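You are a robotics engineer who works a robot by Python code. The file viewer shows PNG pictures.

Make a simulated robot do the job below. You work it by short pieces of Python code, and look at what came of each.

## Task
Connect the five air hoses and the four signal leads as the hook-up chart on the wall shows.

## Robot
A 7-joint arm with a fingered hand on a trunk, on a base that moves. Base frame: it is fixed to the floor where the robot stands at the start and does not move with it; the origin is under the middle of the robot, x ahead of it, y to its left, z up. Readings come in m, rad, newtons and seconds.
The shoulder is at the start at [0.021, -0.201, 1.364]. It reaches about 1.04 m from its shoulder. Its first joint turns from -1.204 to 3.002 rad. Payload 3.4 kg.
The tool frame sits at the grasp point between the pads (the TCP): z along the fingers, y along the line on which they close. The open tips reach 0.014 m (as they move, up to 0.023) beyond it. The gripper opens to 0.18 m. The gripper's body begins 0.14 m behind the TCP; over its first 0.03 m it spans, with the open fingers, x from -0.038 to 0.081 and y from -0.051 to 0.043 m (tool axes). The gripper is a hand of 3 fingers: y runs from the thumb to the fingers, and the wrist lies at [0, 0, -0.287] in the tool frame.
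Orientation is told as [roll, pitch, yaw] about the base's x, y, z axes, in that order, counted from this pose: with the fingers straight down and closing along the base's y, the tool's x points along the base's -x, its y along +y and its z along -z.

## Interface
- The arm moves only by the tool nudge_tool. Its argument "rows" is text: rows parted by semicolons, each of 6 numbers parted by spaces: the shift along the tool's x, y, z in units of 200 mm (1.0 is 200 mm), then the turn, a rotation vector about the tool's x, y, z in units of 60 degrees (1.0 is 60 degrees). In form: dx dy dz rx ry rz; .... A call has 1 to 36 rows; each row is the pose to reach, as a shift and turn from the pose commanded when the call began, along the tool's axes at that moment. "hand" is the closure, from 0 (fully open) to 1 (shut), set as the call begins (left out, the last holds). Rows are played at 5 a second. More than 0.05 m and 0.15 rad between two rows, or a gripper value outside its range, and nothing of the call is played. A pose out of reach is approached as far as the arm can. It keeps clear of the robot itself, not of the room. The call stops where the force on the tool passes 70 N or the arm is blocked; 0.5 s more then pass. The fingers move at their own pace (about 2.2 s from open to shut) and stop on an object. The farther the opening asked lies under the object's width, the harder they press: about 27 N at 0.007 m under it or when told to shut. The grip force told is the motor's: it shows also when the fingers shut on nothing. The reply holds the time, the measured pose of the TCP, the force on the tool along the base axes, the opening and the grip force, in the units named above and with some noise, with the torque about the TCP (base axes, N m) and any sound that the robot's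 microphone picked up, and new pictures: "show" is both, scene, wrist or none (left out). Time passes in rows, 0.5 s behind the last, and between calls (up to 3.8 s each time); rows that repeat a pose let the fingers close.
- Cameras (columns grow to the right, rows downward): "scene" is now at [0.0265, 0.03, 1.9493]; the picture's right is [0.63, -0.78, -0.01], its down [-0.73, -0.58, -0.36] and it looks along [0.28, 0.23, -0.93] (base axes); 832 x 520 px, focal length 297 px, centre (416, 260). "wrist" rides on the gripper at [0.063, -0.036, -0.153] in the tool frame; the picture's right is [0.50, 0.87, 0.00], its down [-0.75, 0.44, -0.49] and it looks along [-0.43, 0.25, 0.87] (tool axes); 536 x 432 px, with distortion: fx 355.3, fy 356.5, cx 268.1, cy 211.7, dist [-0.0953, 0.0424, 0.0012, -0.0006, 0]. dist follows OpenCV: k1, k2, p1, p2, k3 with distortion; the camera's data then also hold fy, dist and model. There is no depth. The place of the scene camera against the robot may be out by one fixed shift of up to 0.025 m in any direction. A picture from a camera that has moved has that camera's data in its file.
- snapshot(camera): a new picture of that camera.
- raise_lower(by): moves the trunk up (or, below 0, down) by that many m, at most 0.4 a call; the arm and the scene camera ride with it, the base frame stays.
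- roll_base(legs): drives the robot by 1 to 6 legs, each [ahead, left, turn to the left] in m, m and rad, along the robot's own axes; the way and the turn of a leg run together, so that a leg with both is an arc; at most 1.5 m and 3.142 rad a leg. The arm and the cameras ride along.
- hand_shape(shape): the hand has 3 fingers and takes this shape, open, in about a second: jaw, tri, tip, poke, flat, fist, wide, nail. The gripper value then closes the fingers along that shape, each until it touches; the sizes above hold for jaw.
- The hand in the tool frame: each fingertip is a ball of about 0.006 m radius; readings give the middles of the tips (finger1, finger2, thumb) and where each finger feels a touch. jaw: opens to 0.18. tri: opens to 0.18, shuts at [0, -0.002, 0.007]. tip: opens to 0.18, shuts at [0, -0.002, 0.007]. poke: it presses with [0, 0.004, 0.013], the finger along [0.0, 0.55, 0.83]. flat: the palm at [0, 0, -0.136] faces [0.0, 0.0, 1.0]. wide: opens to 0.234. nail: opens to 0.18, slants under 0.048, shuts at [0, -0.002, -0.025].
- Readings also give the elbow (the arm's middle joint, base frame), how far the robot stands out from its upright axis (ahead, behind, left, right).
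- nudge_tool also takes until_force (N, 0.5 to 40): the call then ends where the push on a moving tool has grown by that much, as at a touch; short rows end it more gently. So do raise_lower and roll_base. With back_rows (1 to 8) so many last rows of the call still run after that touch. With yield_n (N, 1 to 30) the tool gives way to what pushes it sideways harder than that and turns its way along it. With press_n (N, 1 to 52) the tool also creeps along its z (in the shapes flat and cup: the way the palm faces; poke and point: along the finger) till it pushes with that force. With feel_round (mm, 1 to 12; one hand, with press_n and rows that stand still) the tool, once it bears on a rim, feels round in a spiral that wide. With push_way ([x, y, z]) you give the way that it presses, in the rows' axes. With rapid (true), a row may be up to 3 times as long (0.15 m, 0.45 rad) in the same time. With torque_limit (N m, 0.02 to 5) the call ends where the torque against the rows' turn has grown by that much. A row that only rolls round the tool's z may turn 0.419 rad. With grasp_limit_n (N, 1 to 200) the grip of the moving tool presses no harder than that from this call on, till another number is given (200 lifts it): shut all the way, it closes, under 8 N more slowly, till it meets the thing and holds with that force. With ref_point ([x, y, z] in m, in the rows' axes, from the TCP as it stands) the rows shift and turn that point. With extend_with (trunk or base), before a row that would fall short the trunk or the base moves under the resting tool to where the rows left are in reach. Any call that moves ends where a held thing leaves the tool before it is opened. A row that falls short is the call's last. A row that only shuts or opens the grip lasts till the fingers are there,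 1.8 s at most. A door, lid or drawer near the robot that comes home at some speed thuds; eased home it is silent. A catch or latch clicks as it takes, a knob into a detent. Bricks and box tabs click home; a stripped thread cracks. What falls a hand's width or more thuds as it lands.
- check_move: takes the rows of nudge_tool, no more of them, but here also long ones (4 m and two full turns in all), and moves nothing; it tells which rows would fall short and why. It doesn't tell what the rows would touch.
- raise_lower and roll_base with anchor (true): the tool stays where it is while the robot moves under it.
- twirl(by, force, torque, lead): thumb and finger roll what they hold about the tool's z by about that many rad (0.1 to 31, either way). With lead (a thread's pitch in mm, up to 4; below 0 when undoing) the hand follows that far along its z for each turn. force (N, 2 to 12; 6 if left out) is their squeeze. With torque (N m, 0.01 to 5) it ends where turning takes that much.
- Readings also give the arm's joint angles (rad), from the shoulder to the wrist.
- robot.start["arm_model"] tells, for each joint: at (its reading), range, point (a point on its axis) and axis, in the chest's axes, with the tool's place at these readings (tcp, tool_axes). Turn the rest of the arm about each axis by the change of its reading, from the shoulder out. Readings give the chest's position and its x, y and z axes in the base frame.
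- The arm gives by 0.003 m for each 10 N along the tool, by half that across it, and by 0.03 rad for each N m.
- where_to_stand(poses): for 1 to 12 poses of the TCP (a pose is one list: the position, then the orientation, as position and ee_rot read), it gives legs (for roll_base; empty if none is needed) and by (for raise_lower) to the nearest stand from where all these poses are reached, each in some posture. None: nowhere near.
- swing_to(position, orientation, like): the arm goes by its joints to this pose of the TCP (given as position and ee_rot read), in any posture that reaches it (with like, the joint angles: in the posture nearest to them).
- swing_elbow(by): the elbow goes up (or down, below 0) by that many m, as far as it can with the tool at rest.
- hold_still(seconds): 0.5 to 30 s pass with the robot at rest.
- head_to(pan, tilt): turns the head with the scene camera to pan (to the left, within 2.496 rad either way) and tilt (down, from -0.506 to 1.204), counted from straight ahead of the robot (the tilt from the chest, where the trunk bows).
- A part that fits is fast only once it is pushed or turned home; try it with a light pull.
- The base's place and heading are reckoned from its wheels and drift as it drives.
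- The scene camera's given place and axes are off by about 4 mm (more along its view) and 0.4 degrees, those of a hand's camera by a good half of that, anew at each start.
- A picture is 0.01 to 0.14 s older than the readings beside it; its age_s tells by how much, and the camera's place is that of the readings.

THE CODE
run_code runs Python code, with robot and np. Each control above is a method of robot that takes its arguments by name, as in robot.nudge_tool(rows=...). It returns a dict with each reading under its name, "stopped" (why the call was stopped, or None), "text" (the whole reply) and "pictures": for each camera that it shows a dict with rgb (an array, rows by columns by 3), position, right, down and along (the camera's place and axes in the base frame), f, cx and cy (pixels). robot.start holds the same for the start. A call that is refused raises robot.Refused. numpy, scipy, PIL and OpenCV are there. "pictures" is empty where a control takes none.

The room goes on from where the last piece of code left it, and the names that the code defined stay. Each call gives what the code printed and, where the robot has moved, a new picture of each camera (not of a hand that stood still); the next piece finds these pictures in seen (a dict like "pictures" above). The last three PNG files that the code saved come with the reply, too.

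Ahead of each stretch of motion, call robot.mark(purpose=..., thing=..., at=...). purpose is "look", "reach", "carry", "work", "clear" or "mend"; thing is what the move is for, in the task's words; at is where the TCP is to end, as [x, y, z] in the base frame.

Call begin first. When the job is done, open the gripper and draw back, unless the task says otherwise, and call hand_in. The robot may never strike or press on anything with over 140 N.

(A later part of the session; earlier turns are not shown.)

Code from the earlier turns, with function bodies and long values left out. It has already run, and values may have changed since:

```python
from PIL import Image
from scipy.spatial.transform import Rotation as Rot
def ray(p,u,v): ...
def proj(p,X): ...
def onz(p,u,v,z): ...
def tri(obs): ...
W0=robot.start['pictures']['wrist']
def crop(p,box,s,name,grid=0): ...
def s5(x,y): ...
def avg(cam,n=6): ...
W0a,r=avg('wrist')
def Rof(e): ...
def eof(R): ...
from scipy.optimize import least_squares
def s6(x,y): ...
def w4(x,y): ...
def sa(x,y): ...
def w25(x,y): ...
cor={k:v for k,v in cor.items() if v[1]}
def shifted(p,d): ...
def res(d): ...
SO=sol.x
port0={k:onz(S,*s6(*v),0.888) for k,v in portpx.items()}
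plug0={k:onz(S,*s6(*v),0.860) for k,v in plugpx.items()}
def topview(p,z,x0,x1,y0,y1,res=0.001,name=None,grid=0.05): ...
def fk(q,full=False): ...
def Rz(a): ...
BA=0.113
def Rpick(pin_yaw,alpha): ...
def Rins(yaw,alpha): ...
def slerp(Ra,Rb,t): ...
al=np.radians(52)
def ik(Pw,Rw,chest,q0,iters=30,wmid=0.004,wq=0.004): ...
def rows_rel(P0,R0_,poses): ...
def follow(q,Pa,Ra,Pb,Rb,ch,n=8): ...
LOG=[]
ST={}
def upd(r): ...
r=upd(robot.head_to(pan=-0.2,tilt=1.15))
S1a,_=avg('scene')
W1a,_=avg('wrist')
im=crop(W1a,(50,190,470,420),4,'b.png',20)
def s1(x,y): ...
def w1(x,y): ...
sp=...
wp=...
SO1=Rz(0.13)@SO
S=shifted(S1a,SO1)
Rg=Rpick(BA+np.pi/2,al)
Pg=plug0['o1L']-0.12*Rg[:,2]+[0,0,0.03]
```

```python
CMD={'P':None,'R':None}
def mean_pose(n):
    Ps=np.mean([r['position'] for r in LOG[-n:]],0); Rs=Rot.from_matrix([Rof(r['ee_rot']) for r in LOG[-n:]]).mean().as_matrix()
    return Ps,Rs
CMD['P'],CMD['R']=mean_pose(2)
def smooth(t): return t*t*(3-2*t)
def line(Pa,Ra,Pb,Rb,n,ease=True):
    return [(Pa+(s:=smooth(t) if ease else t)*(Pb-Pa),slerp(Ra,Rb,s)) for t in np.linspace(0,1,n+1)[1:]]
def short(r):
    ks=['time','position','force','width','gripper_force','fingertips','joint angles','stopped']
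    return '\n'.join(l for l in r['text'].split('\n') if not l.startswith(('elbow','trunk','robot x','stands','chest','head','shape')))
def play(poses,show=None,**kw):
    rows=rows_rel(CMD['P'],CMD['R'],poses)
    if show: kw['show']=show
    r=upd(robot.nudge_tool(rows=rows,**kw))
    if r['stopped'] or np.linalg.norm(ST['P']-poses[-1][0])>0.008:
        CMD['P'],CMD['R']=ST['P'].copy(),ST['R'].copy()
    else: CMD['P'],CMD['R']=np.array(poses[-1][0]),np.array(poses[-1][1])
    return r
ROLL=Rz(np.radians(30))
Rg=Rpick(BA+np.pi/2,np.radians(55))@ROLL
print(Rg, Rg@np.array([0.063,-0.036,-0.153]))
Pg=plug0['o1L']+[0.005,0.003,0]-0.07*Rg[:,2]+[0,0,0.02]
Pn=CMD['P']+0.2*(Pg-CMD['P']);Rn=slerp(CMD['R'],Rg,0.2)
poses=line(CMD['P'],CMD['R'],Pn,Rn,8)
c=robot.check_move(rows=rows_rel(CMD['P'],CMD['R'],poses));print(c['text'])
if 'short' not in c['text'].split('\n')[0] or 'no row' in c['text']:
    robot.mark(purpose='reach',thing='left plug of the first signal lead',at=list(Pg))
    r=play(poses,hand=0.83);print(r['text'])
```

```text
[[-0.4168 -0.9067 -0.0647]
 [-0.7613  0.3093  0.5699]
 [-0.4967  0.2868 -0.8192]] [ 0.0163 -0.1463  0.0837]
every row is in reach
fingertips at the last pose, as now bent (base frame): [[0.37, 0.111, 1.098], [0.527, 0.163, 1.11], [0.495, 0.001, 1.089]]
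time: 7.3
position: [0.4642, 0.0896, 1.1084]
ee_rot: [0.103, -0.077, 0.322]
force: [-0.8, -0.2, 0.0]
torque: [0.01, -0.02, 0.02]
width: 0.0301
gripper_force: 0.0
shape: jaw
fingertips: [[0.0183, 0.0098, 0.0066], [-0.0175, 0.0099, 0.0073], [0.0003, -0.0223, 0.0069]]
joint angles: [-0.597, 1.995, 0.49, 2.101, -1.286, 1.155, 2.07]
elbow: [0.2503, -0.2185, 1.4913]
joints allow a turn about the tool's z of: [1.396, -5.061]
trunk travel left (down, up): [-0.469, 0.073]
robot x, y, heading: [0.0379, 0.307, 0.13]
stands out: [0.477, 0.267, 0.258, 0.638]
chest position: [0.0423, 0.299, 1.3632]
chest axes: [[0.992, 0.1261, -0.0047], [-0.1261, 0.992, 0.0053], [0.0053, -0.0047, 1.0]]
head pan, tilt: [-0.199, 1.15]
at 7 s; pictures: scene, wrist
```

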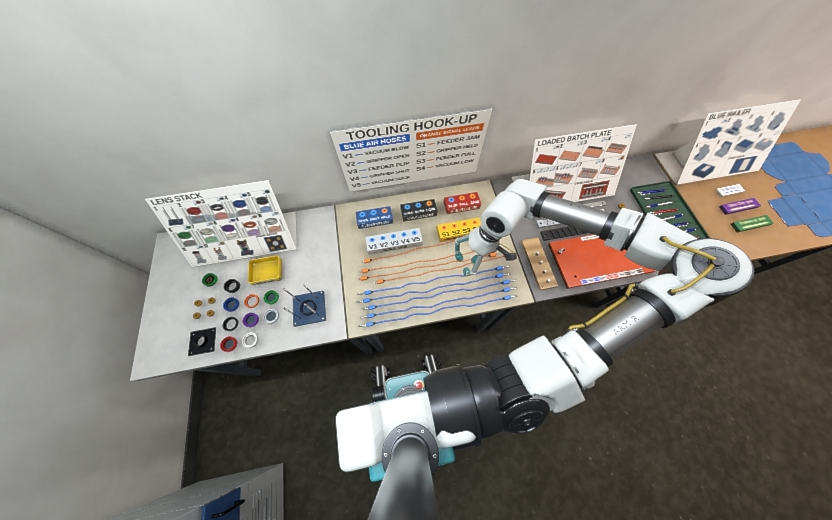

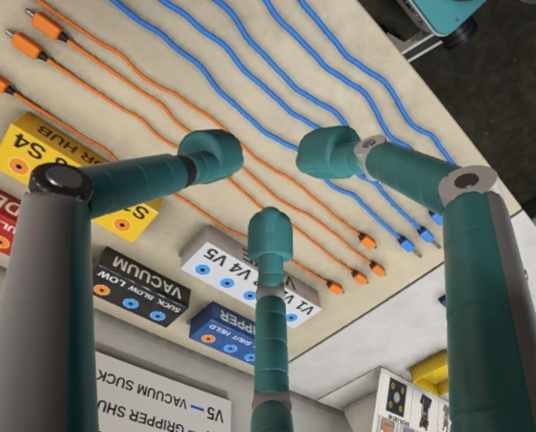

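```python
W2a,_=avg('wrist')
# camera in the tool frame
cr=np.array([0.5,0.8660,0.0]);ca=np.array([-0.4256,0.2462,0.8706]);ca/=np.linalg.norm(ca);cd=np.cross(ca,cr)
CAMT={'position':np.array([0.0629,-0.0363,-0.153]),'right':cr,'down':cd,'along':ca,'f':355.3,'fy':356.5,'cx':268.1,'cy':211.7,'dist':W0['dist']}
print(cd, ST['R'].T@(W2a['position']-ST['P']))
ft=np.array(ST['r']['fingertips']);print(proj(CAMT,ft))
im=crop(W2a,(160,100,400,340),5,'a.png',10)
from PIL import ImageDraw
d=ImageDraw.Draw(im)
for t in ft:
    u,v=proj(CAMT,t)[0];rad=0.006*355.3/((t-CAMT['position'])@ca)*5
    x,y=(u+0.5-160)*5,(v+0.5-100)*5;d.ellipse([x-rad,y-rad,x+rad,y+rad],outline=(255,0,0))
im.save('a.png')
crop(W2a,(0,0,536,432),2.5,'b.png',20)
def onplane(p,u,v,n,d0=0):
    o,d=ray(p,u,v);return o+d*(d0-o@n)/(d@n)
n1=np.array([-0.5,0.866,0]);e1=np.array([0.866,0.5,0])
for nm,(u,v) in {'ball':(305,152),'bulb':(330,152),'j3':(372,150),'j2':(466,188)}.items():
    X=onplane(CAMT,u,v,n1);print(nm,X@e1,X[2])
```

```text
[-0.7541  0.4354 -0.4917] [ 0.0644 -0.0366 -0.1532]
[[304.9458 159.7158]
 [267.7339 215.3835]
 [227.9966 158.5704]]
ball 0.021657009799177344 0.01763479284666411
bulb 0.03302009445614239 0.002109936691171349
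j3 0.04870422797541592 -0.016820005908205454
j2 0.06304782418136241 -0.06691146575146552
at 7 s; pictures: a.png, b.png
```

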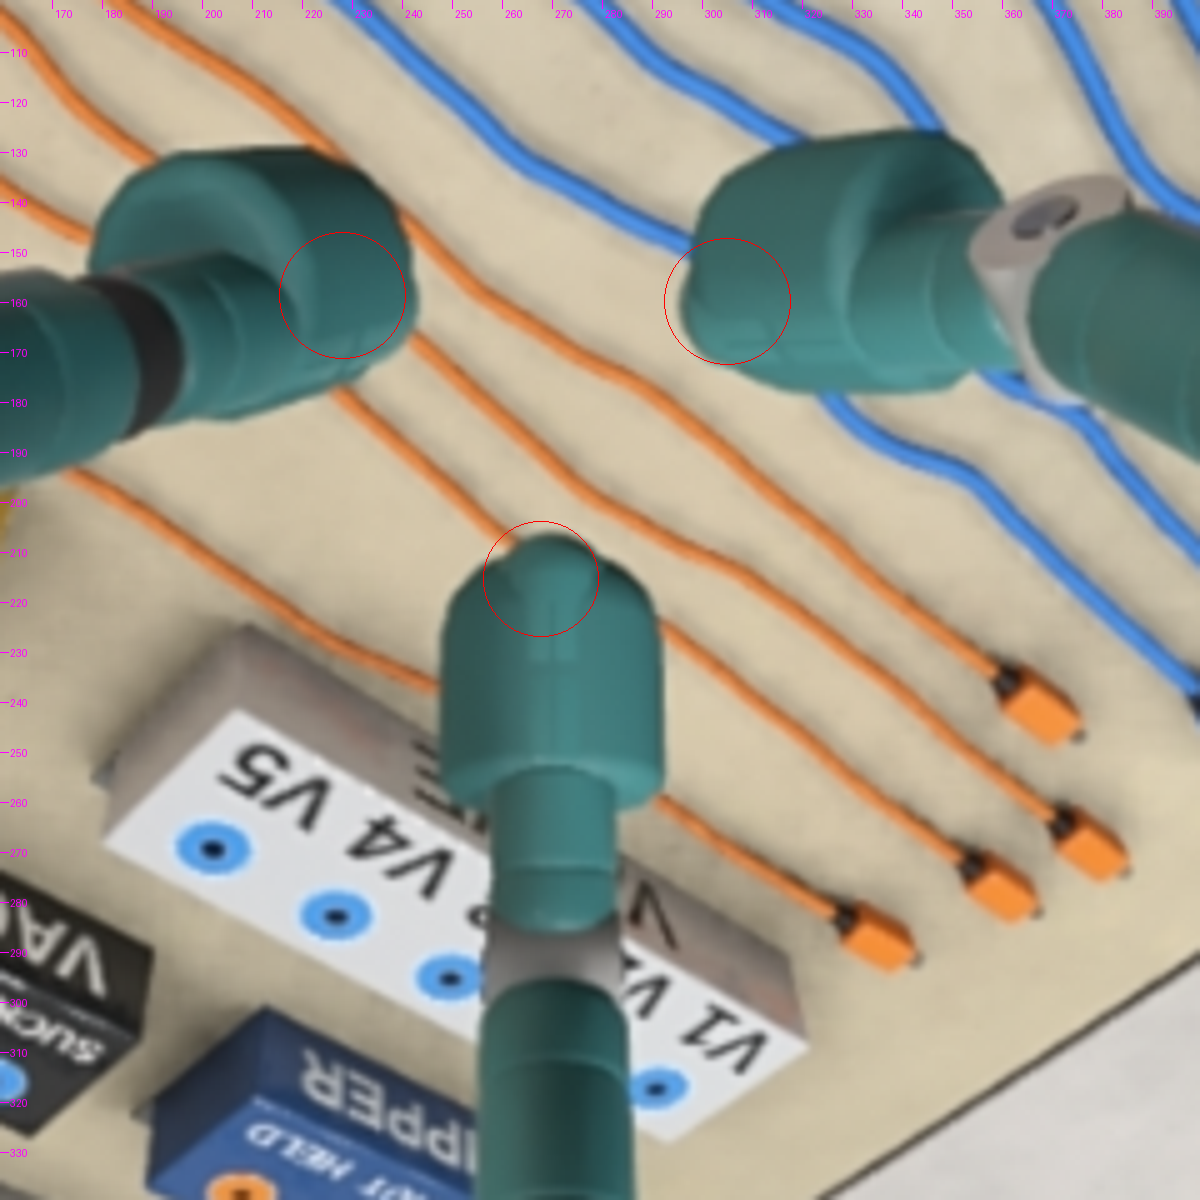

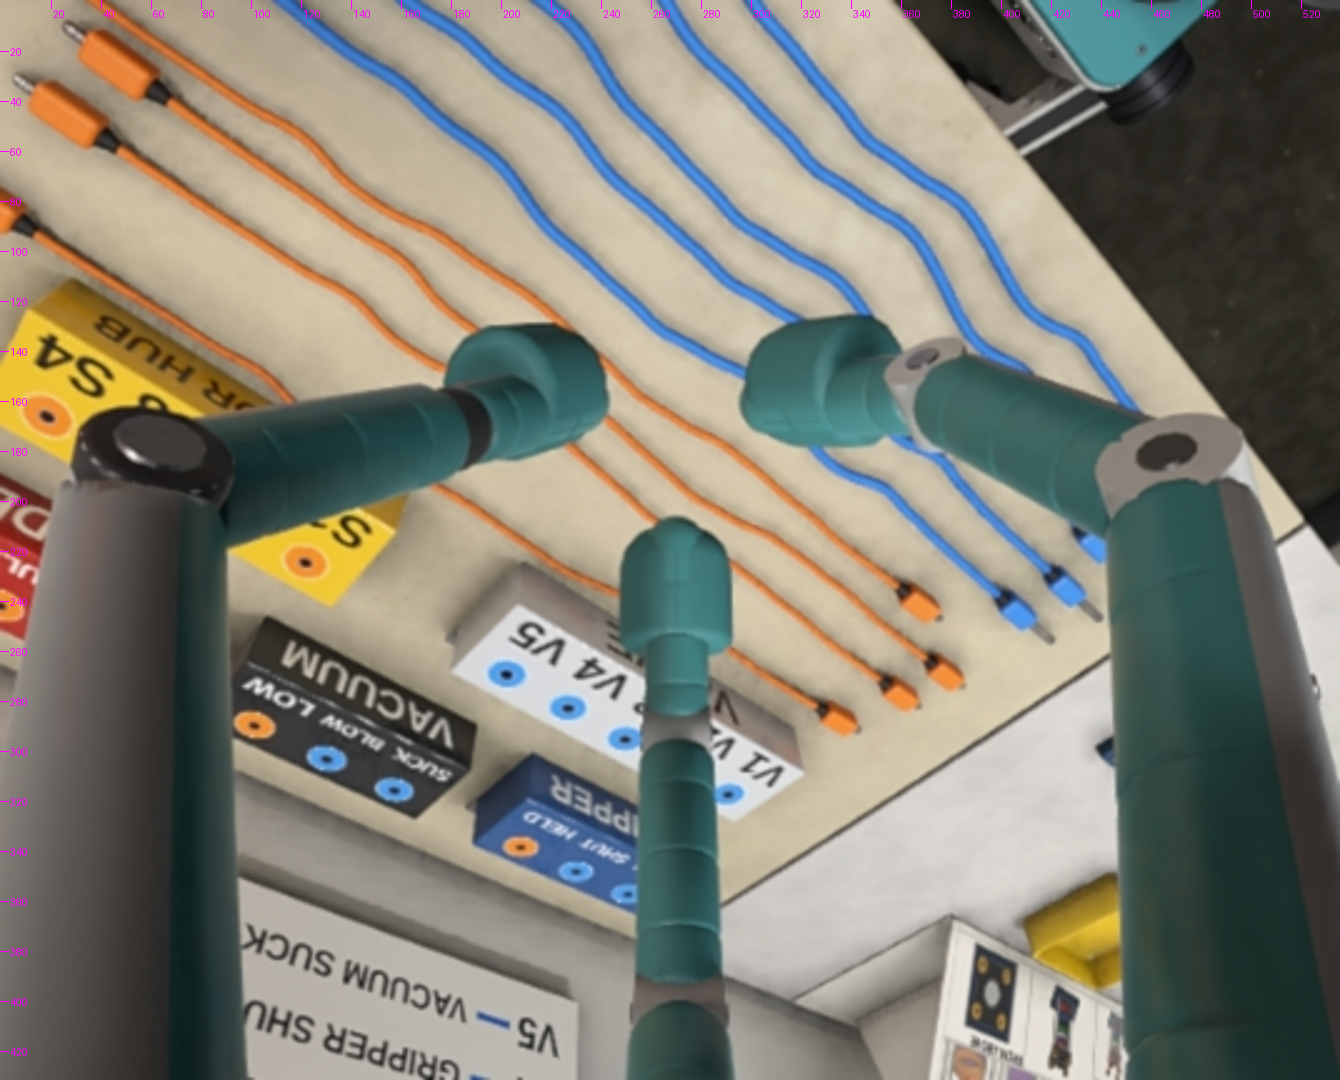

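```python
def PICK(pin_yaw,alpha): return Rpick(pin_yaw,alpha)@ROLL
def INS(yaw,alpha): return Rins(yaw,alpha)@ROLL
OFF=np.array([0.006,0.003,0])
al=np.radians(45)
Rg=PICK(BA-np.pi/2,al);Pt=plug0['o2R']+OFF
Pg=Pt-0.11*Rg[:,2]+[0,0,0.04]
ch=ST['chest']
for q0 in ([1.3,0.8,-1.9,1.2,-2.1,1.4,-2.0],[0.6,1.0,-1.0,1.2,-2.5,1.2,-2.0],[0.6,0.8,-0.8,1.2,0.5,-1.2,1.0]):
    q=np.array(q0)
    for i in range(3): q,e=ik(Pg,Rg,ch,q)
    print('start',q.round(2),e,(ch[0]+ch[1]@fk(q,True)[2][3]).round(2));qs=q
    Pc,Rc=Pg,Rg
    for n,Pn,Rn in [('o2R',Pt,Rg),('S2',port0['S2']+[0,0,.02],INS(BA,al)),('o2L',plug0['o2L'],PICK(BA+np.pi/2,al)),('HELD',port0['HELD']+[0,0,.02],INS(BA,al)),('JAM',port0['JAM']+[0,0,.02],INS(BA,al))]:
        q,e=follow(q,Pc,Rc,Pn,Rn,ch);Pc,Rc=Pn,Rn
        print('  ',n,q.round(2),round(e,4),(ch[0]+ch[1]@fk(q,True)[2][3]).round(2))
```

```text
start [ 1.64  0.65 -2.09  1.49 -1.98  1.71 -1.71] 3.251757264251939e-05 [ 0.43 -0.06  1.37]
   o2R [ 1.4   0.7  -2.04  1.29 -2.16  1.52 -1.78] 0.0 [ 0.42 -0.08  1.29]
   S2 [ 0.95  1.1  -1.31  1.72 -2.56  0.76 -0.04] 0.0002 [ 0.29 -0.19  1.25]
   o2L [ 0.78  0.51 -1.17  1.26 -1.45  0.91  0.87] 0.0 [ 0.36 -0.02  1.12]
   HELD [ 1.37  0.32 -1.81  1.17 -2.46  0.85  0.29] 0.0001 [0.46 0.06 1.28]
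   JAM [ 1.16  0.93 -1.55  1.   -1.77  0.39 -0.83] 0.0001 [ 0.35 -0.15  1.26]
start [ 1.53  0.69 -1.91  1.5  -2.1   1.8  -1.76] 4.193096295762163e-05 [ 0.42 -0.07  1.34]
   o2R [ 1.39  0.7  -2.04  1.29 -2.16  1.52 -1.78] 0.0 [ 0.42 -0.08  1.29]
   S2 [ 0.95  1.1  -1.31  1.72 -2.56  0.76 -0.04] 0.0002 [ 0.29 -0.19  1.25]
   o2L [ 0.78  0.51 -1.17  1.26 -1.45  0.91  0.87] 0.0 [ 0.36 -0.02  1.12]
   HELD [ 1.37  0.32 -1.81  1.17 -2.46  0.85  0.29] 0.0001 [0.46 0.06 1.28]
   JAM [ 1.16  0.93 -1.55  1.   -1.77  0.39 -0.83] 0.0001 [ 0.35 -0.15  1.26]
start [ 1.46  0.74 -1.97  1.85  1.06 -1.88  1.73] 5.609476587773764e-05 [ 0.41 -0.09  1.32]
   o2R [ 1.22  0.79 -1.95  1.61  0.84 -1.66  1.63] 0.0 [ 0.38 -0.11  1.25]
   S2 [ 0.19  0.71 -0.49  1.88  0.24 -1.02  2.79] 0.0001 [ 0.2  -0.12  1.07]
   o2L [ 1.53 -0.4   2.57  1.05 -1.39 -1.29  2.81] 0.0594 [0.42 0.29 1.32]
   HELD [ 1.61 -0.4   2.57  1.01 -0.81 -0.34  0.43] 0.0945 [0.43 0.29 1.35]
   JAM [ 1.49 -0.09  2.07  1.04 -0.85 -0.78  0.61] 0.0441 [0.46 0.17 1.32]
at 7 s; pictures: none, as the robot has not moved
```

```python
robot.mark(purpose='reach',thing='right plug of the second signal lead',at=[float(v) for v in Pg])
r=upd(robot.swing_to(position=[float(v) for v in Pg],orientation=[float(v) for v in eof(Rg)],like=[1.55,0.68,-1.98,1.49,-2.05,1.75,-1.73]))
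print(r['text'])
CMD['P'],CMD['R']=Pg.copy(),Rg.copy()
print(Pg,eof(Rg))
```

```text
time: 12.7
position: [0.6161, -0.0005, 0.9781]
ee_rot: [0.462, -0.66, -2.142]
force: [-0.3, -0.5, -0.8]
torque: [-0.02, 0.02, 0.0]
width: 0.0302
gripper_force: 0.2
shape: jaw
fingertips: [[0.0183, 0.0098, 0.0066], [-0.0175, 0.0099, 0.0073], [0.0003, -0.0223, 0.0069]]
joint angles: [1.574, 0.677, -1.967, 1.511, -2.053, 1.789, -1.726]
elbow: [0.429, -0.0647, 1.3496]
trunk travel left (down, up): [-0.469, 0.073]
robot x, y, heading: [0.0379, 0.307, 0.13]
stands out: [0.641, 0.265, 0.258, 0.508]
chest position: [0.0444, 0.3005, 1.3611]
chest axes: [[0.992, 0.1261, -0.0061], [-0.1261, 0.992, 0.0042], [0.0066, -0.0034, 1.0]]
head pan, tilt: [-0.199, 1.15]
[ 0.6154 -0.0005  0.9778] [ 0.4636 -0.6591 -2.1425]
at 13 s; pictures: scene, wrist
```

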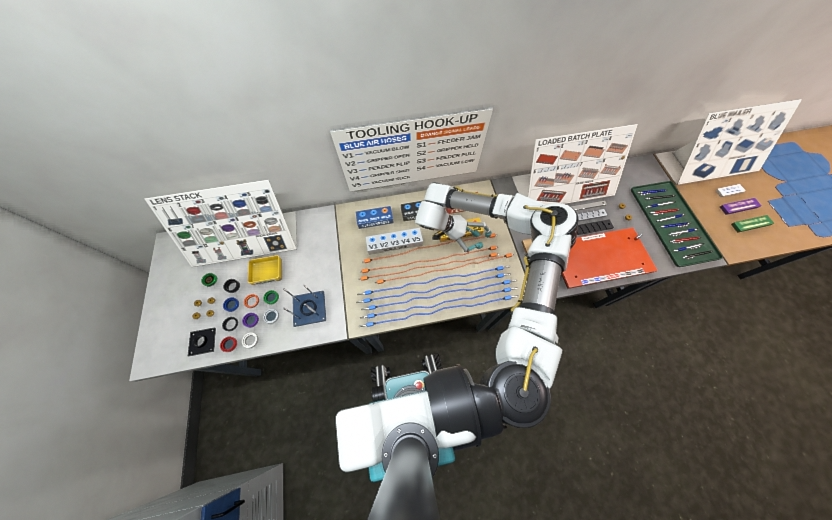

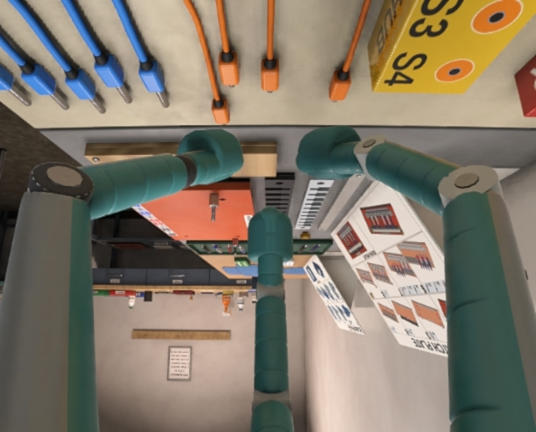

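```python
W3a,_=avg('wrist')
print('cam in cmd tool',CMD['R'].T@(W3a['position']-CMD['P']),CMD['R'].T@W3a['right'],CMD['R'].T@W3a['along'])
crop(W3a,(200,30,360,130),9,'a.png',10)
crop(W2a,(0,0,80,100),10,'b.png',10)
crop(W1a,(70,80,170,210),9,'c.png',10)
```

```text
cam in cmd tool [ 0.0631 -0.0375 -0.1529] [0.5003 0.8659 0.0001] [-0.4276  0.247   0.8696]
at 13 s; pictures: a.png, b.png, c.png
```

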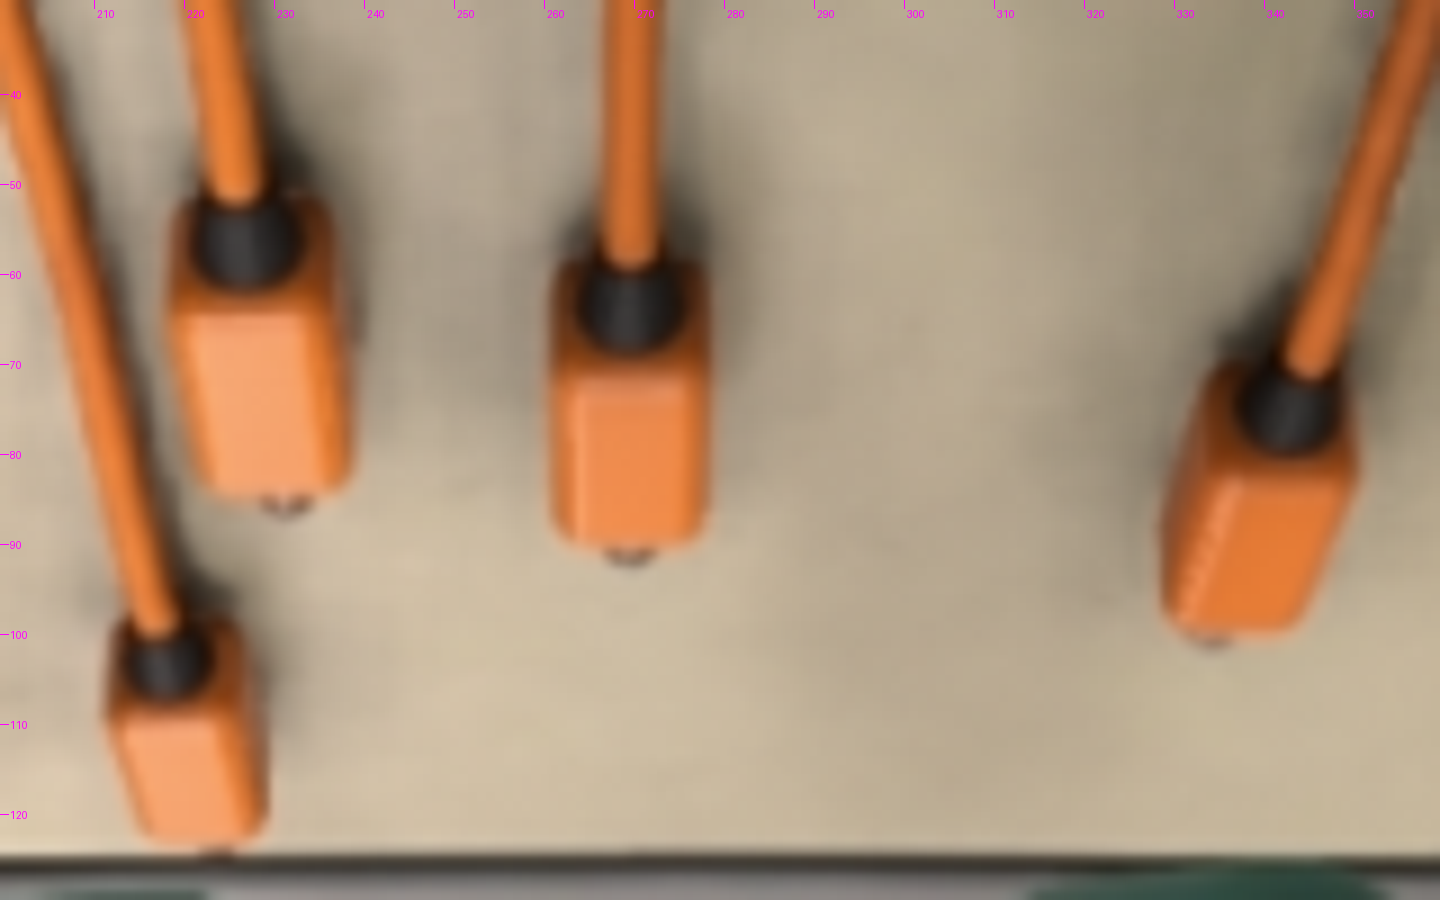

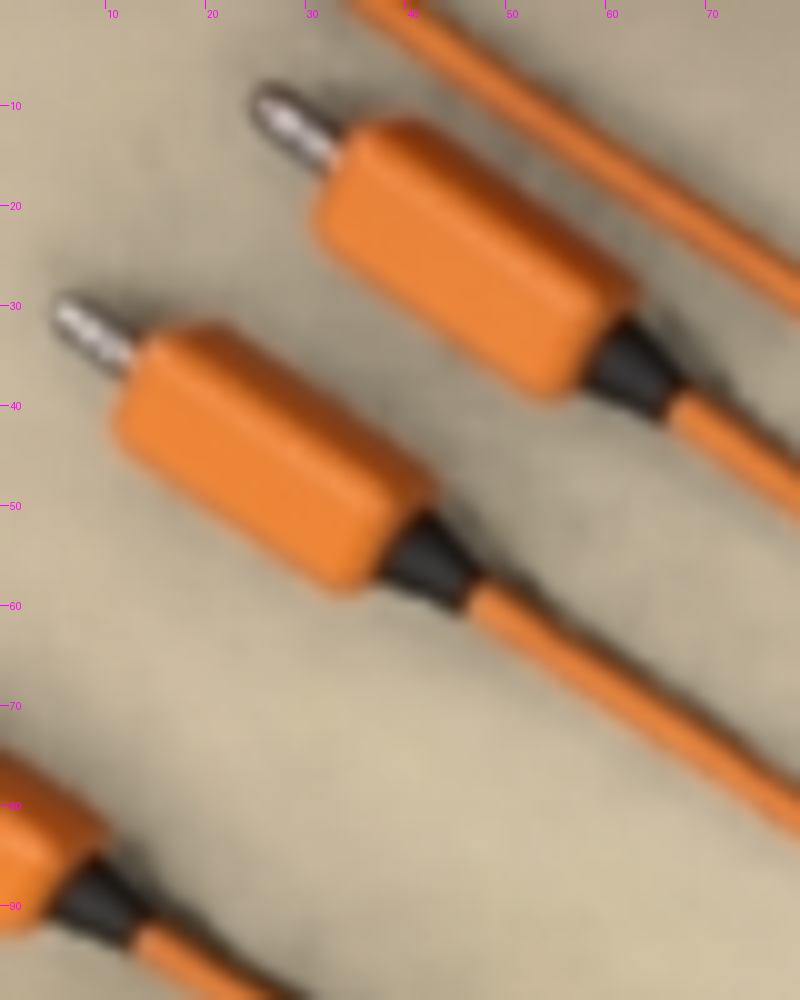

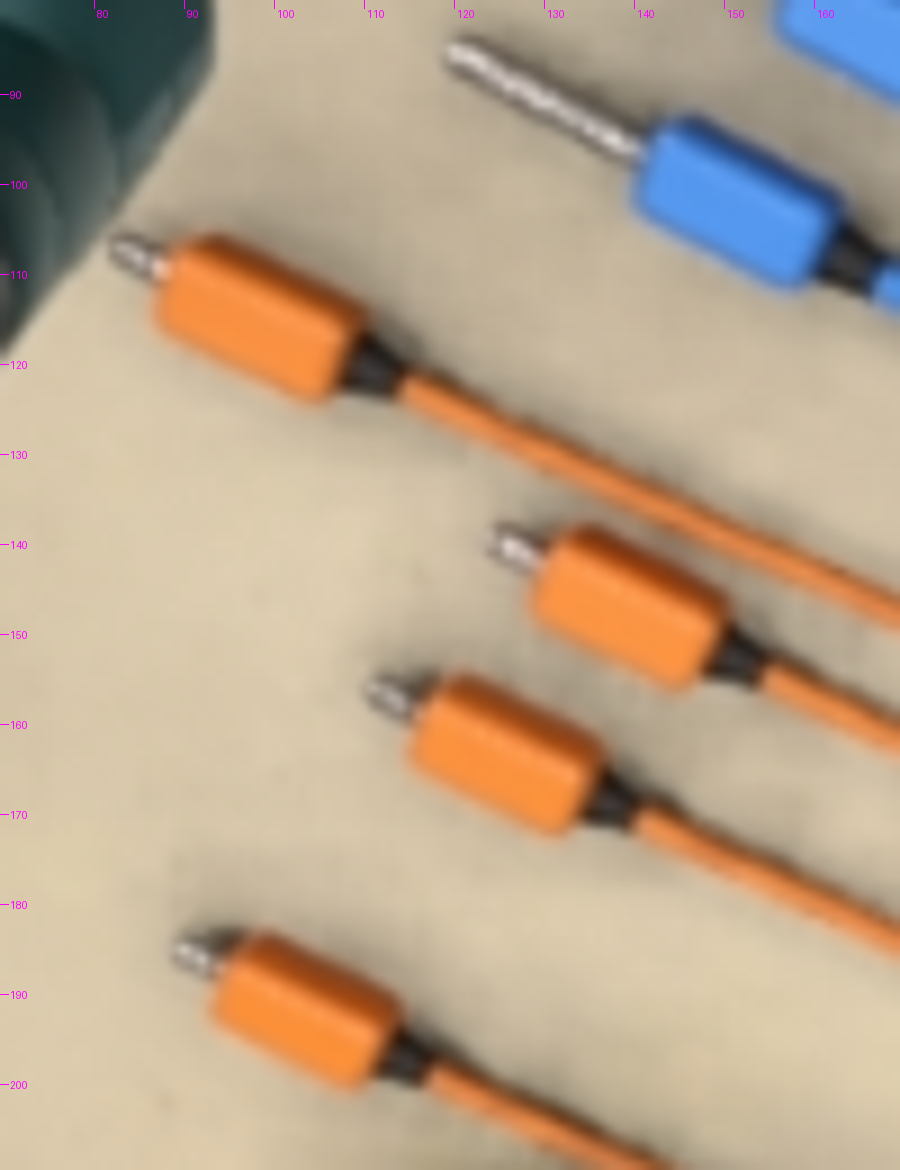

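```python
from scipy.spatial import ConvexHull
from scipy import ndimage as ndi
def fib(n):
    i=np.arange(n)+.5;ph=np.arccos(1-2*i/n);th=np.pi*(1+5**.5)*i
    return np.stack([np.cos(th)*np.sin(ph),np.sin(th)*np.sin(ph),np.cos(ph)],1)
FIB=fib(400)
def boxpts(L,W,rr):
    return np.sign(FIB)*(np.array([L/2,W/2,W/2])-rr)+rr*FIB
def hull2(uv):
    h=ConvexHull(uv);return uv[h.vertices],h.equations
def sdist(uv,pts):
    _,eq=hull2(uv);return (pts@eq[:,:2].T+eq[:,2]).max(1)
def colmap(rgb,kind):
    a=rgb.astype(float)
    if kind=='o': return (a[...,0]-a[...,1])/(a[...,0]+a[...,1]+40)
    return (a[...,2]-a[...,1])/(a[...,2]+a[...,1]+40)
def edges(p,uvm,kind,reach=4.0,n=70):
    poly,eq=hull2(uvm);poly=np.r_[poly,poly[:1]]
    s=np.r_[0,np.cumsum(np.linalg.norm(np.diff(poly,axis=0),axis=1))]
    ss=np.linspace(0,s[-1],n,endpoint=False)
    P_=np.stack([np.interp(ss,s,poly[:,0]),np.interp(ss,s,poly[:,1])],1)
    N_=eq[np.argmax(P_@eq[:,:2].T+eq[:,2],1),:2]
    a=p['rgb'].astype(float);ts=np.arange(-reach-2,reach+2.01,0.25);out=[]
    for c,nr in zip(P_,N_):
        xy=c+ts[:,None]*nr
        if xy.min()<1 or xy[:,0].max()>a.shape[1]-2 or xy[:,1].max()>a.shape[0]-2: continue
        col=np.stack([ndi.map_coordinates(a[...,k],[xy[:,1],xy[:,0]],order=1) for k in range(3)],1)
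        cm=colmap(col,kind);thr=0.15 if kind=='o' else 0.08
        idx=np.where((cm[:-1]>thr)&(cm[1:]<=thr))[0];idx=idx[(idx>=8)&(idx<len(ts)-9)]
        if not len(idx): continue
        i=idx[np.argmin(np.abs(ts[idx]))]
        ci,co=col[i-7],col[i+8]
        if co.max()<55 or (co[1]>co[0]*1.25 and co[2]<co[1]*1.25): continue
        w=(col[i-7:i+9]-co)@(ci-co)/max(1,(ci-co)@(ci-co));j=np.where((w[:-1]>.5)&(w[1:]<=.5))[0]
        if not len(j): continue
        j=j[0];t=ts[i-7+j]+0.25*(w[j]-.5)/(w[j]-w[j+1]);out.append(c+t*nr)
    return np.array(out).reshape(-1,2)
def overlay(p,items,box,s,name):
    im=crop(p,box,s,name,10);d=ImageDraw.Draw(im)
    T=lambda q:((q[0]+.5-box[0])*s,(q[1]+.5-box[1])*s)
    for kind,pts,col in items:
        if kind=='hull':
            poly,_=hull2(pts);d.line([T(q) for q in np.r_[poly,poly[:1]]],fill=col)
        elif kind=='line': d.line([T(q) for q in pts],fill=col)
        else:
            for q in pts: x,y=T(q);d.ellipse([x-2,y-2,x+2,y+2],fill=col)
    im.save(name);return im
def autobox(uv,m=12):
    a=np.floor(uv.min(0)-m).astype(int);b=np.ceil(uv.max(0)+m).astype(int);return (int(a[0]),int(a[1]),int(b[0]),int(b[1]))
def sheet(ims,name):
    W_=sum(i.width for i in ims);H_=max(i.height for i in ims);o=Image.new('RGB',(W_,H_));x=0
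    for i in ims:o.paste(i,(x,0));x+=i.width
    o.save(name)
views=[W1a,W2a,W3a]
ctr=[(125.6,163.0),(27,45),(269,74)]
X,e=tri([(p,*c) for p,c in zip(views,ctr)]);print(X,e)
x=np.r_[X,BA-np.pi/2,0.026,0.013,0.002,np.zeros(6)]
for i,(p,c) in enumerate(zip(views,ctr)): x[7+2*i:9+2*i]=np.array(c)-proj(p,X)[0]
def mod(x,i): return proj(views[i],x[:3]+boxpts(*x[4:7])@Rz(x[3]).T)+x[7+2*i:9+2*i]
for it in range(4):
    E=[edges(views[i],mod(x,i),'o',3 if it<2 else 1.5) for i in range(3)]
    s=least_squares(lambda x:np.r_[np.concatenate([sdist(mod(x,i),E[i]) for i in range(3)]),x[7:]*0.2],x,loss='soft_l1',f_scale=0.3,x_scale=[1e-3]*3+[.02]+[1e-3]*3+[1]*6);x=s.x
print(x)
sheet([overlay(views[i],[('hull',mod(x,i),(0,255,0)),('pts',E[i],(255,0,255))],autobox(mod(x,i)),9,'t.png') for i in range(3)],'a.png')
import os;os.remove('t.png')
```

```text
[ 0.6259 -0.0813  0.8549] [0.0010454616811555908, 0.0015011005478290135, 0.0020311381020746153]
[ 0.6261 -0.0808  0.8544 -1.454   0.0262  0.0142  0.0032  0.0542  0.971  -1.9722 -0.1763 -1.6225 -0.1072]
at 13 s; pictures: a.png
```

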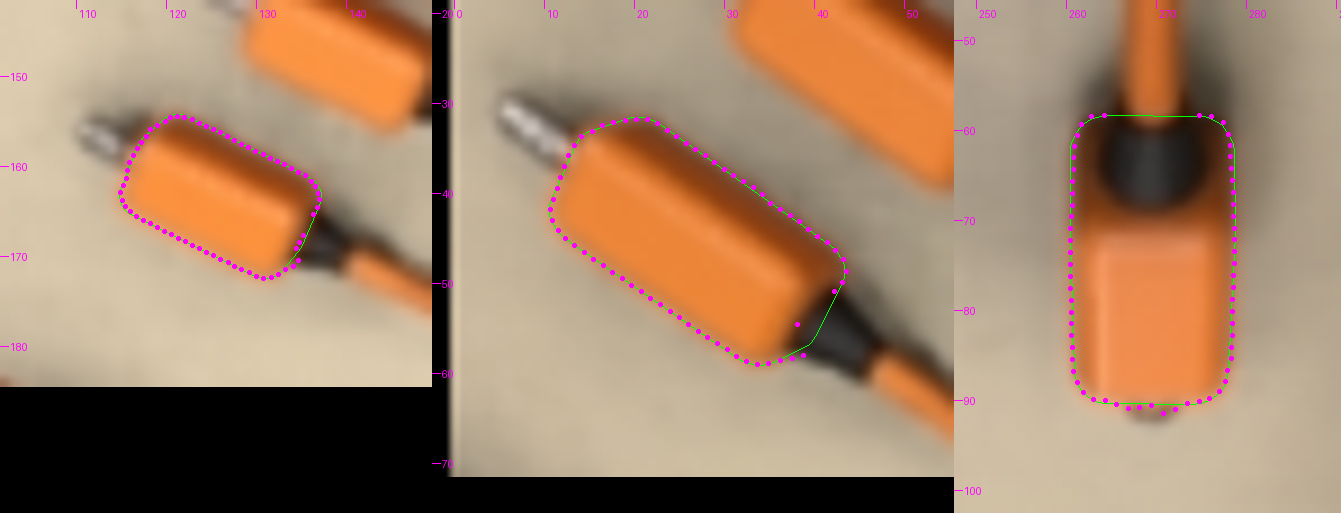

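```python
PL,PW,PR=0.026,0.014,0.003
BOX=boxpts(PL,PW,PR)
ZT=0.8475
def fit_table(p,c0,yaw0,kind,zc=None,name=None,sc=9):
    zc=ZT+PW/2 if zc is None else zc
    x=np.r_[c0[:2],yaw0]
    m=lambda x: proj(p,np.r_[x[:2],zc]+BOX@Rz(x[2]).T)
    for reach in (6,4,2.5,1.5):
        E=edges(p,m(x),kind,reach)
        x=least_squares(lambda x:sdist(m(x),E),x,loss='cauchy',f_scale=0.5,x_scale=[1e-3,1e-3,.02]).x
    im=overlay(p,[('hull',m(x),(0,255,0)),('pts',E,(255,0,255))],autobox(m(x),30),sc,name) if name else None
    return np.r_[x[:2],zc],x[2],float(np.median(np.abs(sdist(m(x),E)))),len(E)
c,yaw,e,n=fit_table(W3a,np.array([0.6261,-0.0808]),BA-np.pi/2,'o');print(c,yaw,e,n)
PINCH_G=np.array([0.008,-0.0008,0.007])
def grasp_pose(c,yaw,al,back=0.0065,lat=0.0,h=0.0078):
    G=Rpick(yaw,al);d=np.array([np.cos(yaw),np.sin(yaw),0])
    pin=np.r_[c[:2],ZT+h]-back*d+lat*np.array([-d[1],d[0],0])
    return pin-G@PINCH_G,G@ROLL
Pk,Rk=grasp_pose(c,yaw,al,lat=0.001)
d=np.array([np.cos(yaw),np.sin(yaw),0])
Pa=Pk+[0,0,0.02]-0.008*d
robot.mark(purpose='reach',thing='right plug of the second signal lead',at=[float(v) for v in Pk])
r=play(line(CMD['P'],CMD['R'],Pa,Rk,8),hand=0.86);print(short(r));print(Pa)
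W4a,_=avg('wrist',4)
print(fit_table(W4a,c,yaw,'o',name='a.png',sc=7))
```

```text
[ 0.6247 -0.0807  0.8545] -1.461440714734572 0.1485039555102503 63
time: 14.8
position: [0.6238, -0.066, 0.8846]
ee_rot: [0.463, -0.661, -2.14]
force: [0.3, -0.1, 0.3]
torque: [-0.02, 0.03, -0.02]
width: 0.0255
gripper_force: 0.0
fingertips: [[0.016, 0.01, 0.0069], [-0.0164, 0.0099, 0.0074], [-0.0001, -0.0189, 0.0069]]
joint angles: [1.44, 0.712, -2.018, 1.367, -2.149, 1.593, -1.766]
joints allow a turn about the tool's z of: [5.061, -1.222]
[ 0.625  -0.0668  0.8859]
(array([ 0.6261, -0.0871,  0.8545]), np.float64(-1.4571341886210352), 0.41032544001332383, 58)
at 15 s; pictures: scene, wrist, a.png
```

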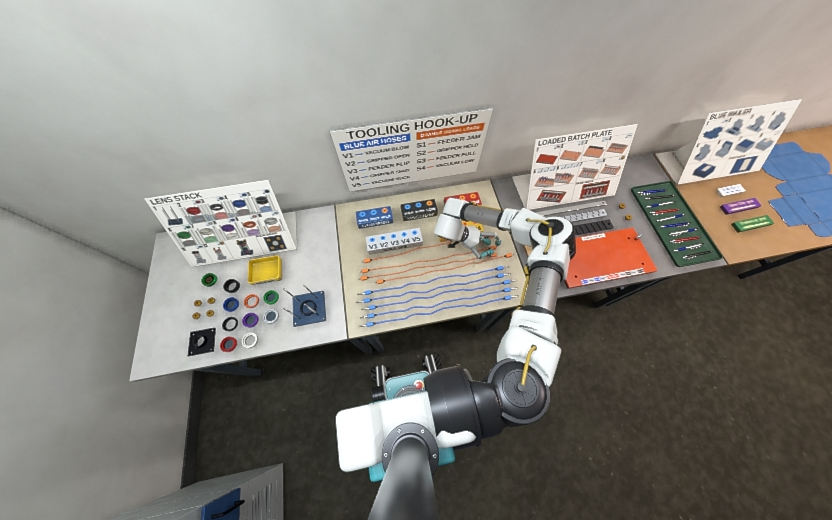

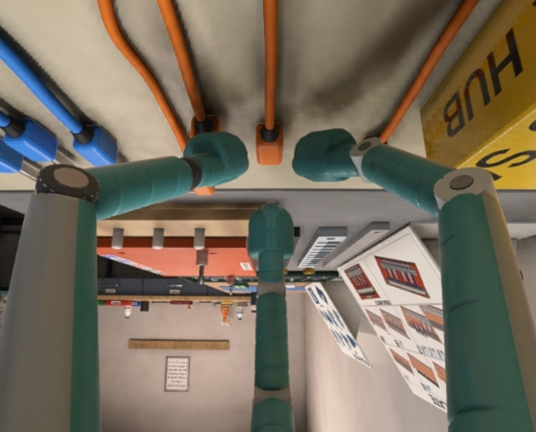

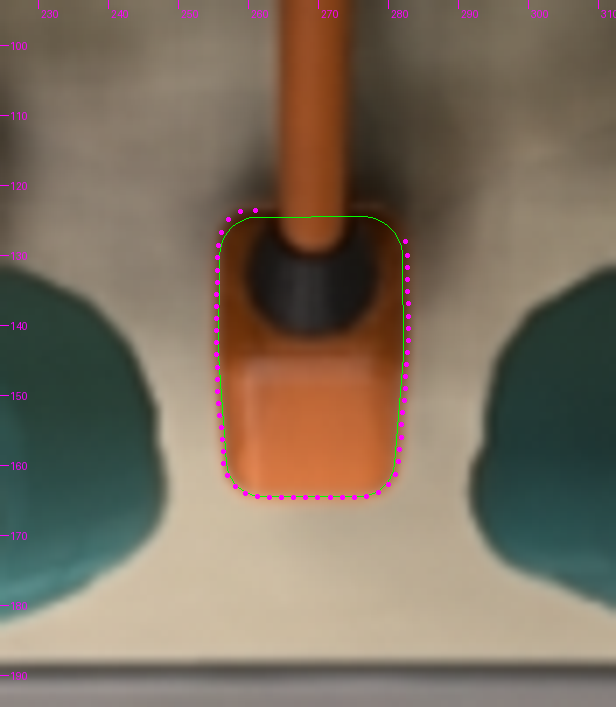

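```python
print('cam in cmd tool',CMD['R'].T@(W4a['position']-CMD['P']),CMD['R'].T@W4a['right'],CMD['R'].T@W4a['along'])
print(W4a['position'],seen['wrist']['position'],robot.snapshot(camera='wrist')['pictures']['wrist']['position'])
def fkw(r):
    a,b=fk(np.array(r['joint angles']));cp=np.array(r['chest position']);cR=np.array(r['chest axes']).T
    return cp+cR@a,cR@b
for r_ in LOG: print(r_['position'],fkw(r_)[0],eof(fkw(r_)[1]),r_['ee_rot'])
def camat(P,R,rgb=None):
    p=dict(CAMT);p['position']=P+R@CAMT['position']
    for k in ('right','down','along'):p[k]=R@CAMT[k]
    p['rgb']=rgb;return p
W4c=camat(CMD['P'],CMD['R'],W4a['rgb']);W3c=camat(Pg,Rg,W3a['rgb'])
for zc in (0.854,0.856,0.858,0.860,0.862):
    print(zc,fit_table(W4c,c,yaw,'o',zc),fit_table(W3c,c,yaw,'o',zc),fit_table(W1a,c,yaw,'o',zc)[0],fit_table(W2a,c,yaw,'o',zc)[0])
```

```text
cam in cmd tool [ 0.0622 -0.0384 -0.1535] [ 0.5023  0.8646 -0.002 ] [-0.4252  0.2489  0.8702]
[0.6054 0.0922 0.9428] [0.6054 0.0922 0.9428] [0.6054 0.0922 0.9428]
[0.4275, 0.0118, 1.1468] [0.426  0.0165 1.15  ] [-0.0049 -0.0004  0.1259] [-0.001, 0.002, 0.127]
[0.4284, 0.01, 1.1462] [0.425  0.0163 1.1491] [-0.0022  0.003   0.1242] [0.001, 0.002, 0.127]
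[0.4642, 0.0896, 1.1084] [0.4606 0.096  1.1101] [ 0.0987 -0.0763  0.3226] [0.103, -0.077, 0.322]
[0.6161, -0.0005, 0.9781] [0.6141 0.0046 0.9811] [ 0.4698 -0.6623 -2.1464] [0.462, -0.66, -2.142]
[0.6238, -0.066, 0.8846] [ 0.623  -0.0604  0.8895] [ 0.471  -0.663  -2.1464] [0.463, -0.661, -2.14]
0.854 (array([ 0.6278, -0.0881,  0.854 ]), np.float64(-1.4586027822124812), 0.412988686633156, 57) (array([ 0.6258, -0.0814,  0.854 ]), np.float64(-1.46175490721505), 0.1664103271641011, 63) [ 0.6276 -0.0802  0.854 ] [ 0.6276 -0.0824  0.854 ]
0.856 (array([ 0.6274, -0.0834,  0.856 ]), np.float64(-1.4642988913493067), 0.15704683017690968, 60) (array([ 0.6254, -0.0788,  0.856 ]), np.float64(-1.461655224772411), 0.13609747054744048, 63) [ 0.6264 -0.08    0.856 ] [ 0.6265 -0.0819  0.856 ]
0.858 (array([ 0.6269, -0.0791,  0.858 ]), np.float64(-1.464460059065751), 0.17439521877015807, 60) (array([ 0.6251, -0.0761,  0.858 ]), np.float64(-1.461313209221079), 0.17919527719256223, 64) [ 0.6253 -0.0798  0.858 ] [ 0.6254 -0.0814  0.858 ]
0.86 (array([ 0.6263, -0.0742,  0.86  ]), np.float64(-1.4512305267088366), 0.3742404676836486, 57) (array([ 0.6248, -0.0734,  0.86  ]), np.float64(-1.4612835995688962), 0.31388324791925015, 64) [ 0.6241 -0.0795  0.86  ] [ 0.6243 -0.0808  0.86  ]
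0.862 (array([ 0.6274, -0.0797,  0.862 ]), np.float64(-1.4185610578106165), 0.24063912808607313, 30) (array([ 0.6245, -0.0709,  0.862 ]), np.float64(-1.460450834488091), 0.40055318283936003, 63) [ 0.623  -0.0793  0.862 ] [ 0.6232 -0.0802  0.862 ]
at 15 s; pictures: none, as the robot has not moved
```

```python
ZT=0.850
c=np.array([0.6262,-0.0808,0.857])
Pk,Rk=grasp_pose(c,yaw,al,lat=0.001)
print(Pk,CMD['P'])
P1=Pk+[0,0,0.006];P2=Pk-[0,0,0.005]
poses=line(CMD['P'],CMD['R'],P1,Rk,4,False)+line(P1,Rk,P2,Rk,7,False)
r=play(poses,until_force=3);print(short(r))
print('side balls z',(ST['P']+np.array(r['fingertips'])@ST['R'].T))
```

```text
[ 0.6274 -0.0748  0.8684] [ 0.625  -0.0668  0.8859]
time: 17.3
position: [0.6276, -0.0755, 0.8701]
ee_rot: [0.463, -0.661, -2.14]
force: [0.0, -0.3, 0.5]
torque: [0.0, 0.04, 0.0]
width: 0.0245
gripper_force: 0.1
fingertips: [[0.016, 0.01, 0.0069], [-0.0164, 0.0099, 0.0074], [-0.0001, -0.0189, 0.0069]]
touch: [-, -, [0.0042, -0.02, 0.0144]]
joint angles: [1.412, 0.707, -2.021, 1.321, -2.159, 1.557, -1.78]
joints allow a turn about the tool's z of: [5.061, -1.222]
stopped in row 10: the force on the tool changed by as much as was asked; the commanded pose now lies on the row's line, as far along as the tool got
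side balls z [[ 0.644  -0.0722  0.8589]
 [ 0.6301 -0.0941  0.8784]
 [ 0.6111 -0.0757  0.8586]]
at 17 s; pictures: scene, wrist
```

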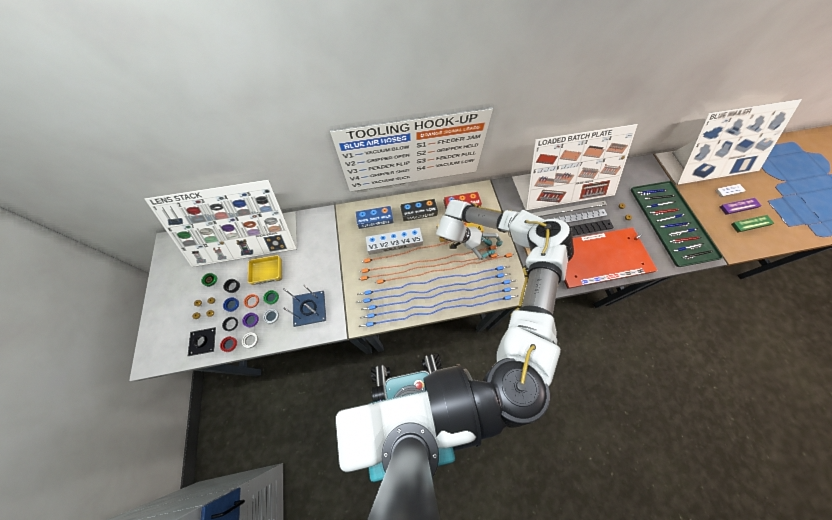

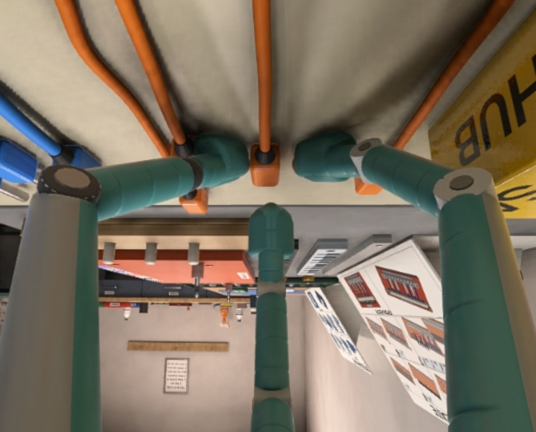

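```python
W5a,_=avg('wrist',4)
crop(W5a,(150,90,390,260),5,'a.png',10)
side=np.array([-d[1],d[0],0])
Pc=np.r_[Pk[:2],0.8700]-0.002*side
# commanded pose lies on the line
CMD['P'],CMD['R']=np.r_[Pk[:2],0.8698],Rk
r=play([(Pc,Rk)])
robot.mark(purpose='reach',thing='right plug of the second signal lead',at=[float(v) for v in Pc])
r=play([(Pc-[0,0,0.001],Rk)]*3,hand=1.0);print(short(r))
W6a,_=avg('wrist',4)
crop(W6a,(190,100,350,240),7,'b.png',10)
```

```text
time: 19.9
position: [0.6257, -0.0754, 0.8693]
ee_rot: [0.466, -0.662, -2.143]
force: [0.2, -0.6, 1.7]
mean force: [0.22, -0.03, 0.61]
torque: [-0.04, -0.01, 0.0]
width: 0.0106
gripper_force: 5.0
fingertips: [[0.0123, 0.0065, 0.008], [-0.0066, 0.0046, 0.0076], [0.0, -0.0156, 0.0073]]
touch: [[0.0089, 0.0025, 0.009], [-0.0051, 0.0034, 0.0134], [0.0026, -0.0093, 0.0081]]
joint angles: [1.414, 0.712, -2.023, 1.332, -2.162, 1.559, -1.773]
joints allow a turn about the tool's z of: [5.061, -1.222]
at 20 s; pictures: scene, wrist, a.png, b.png
```

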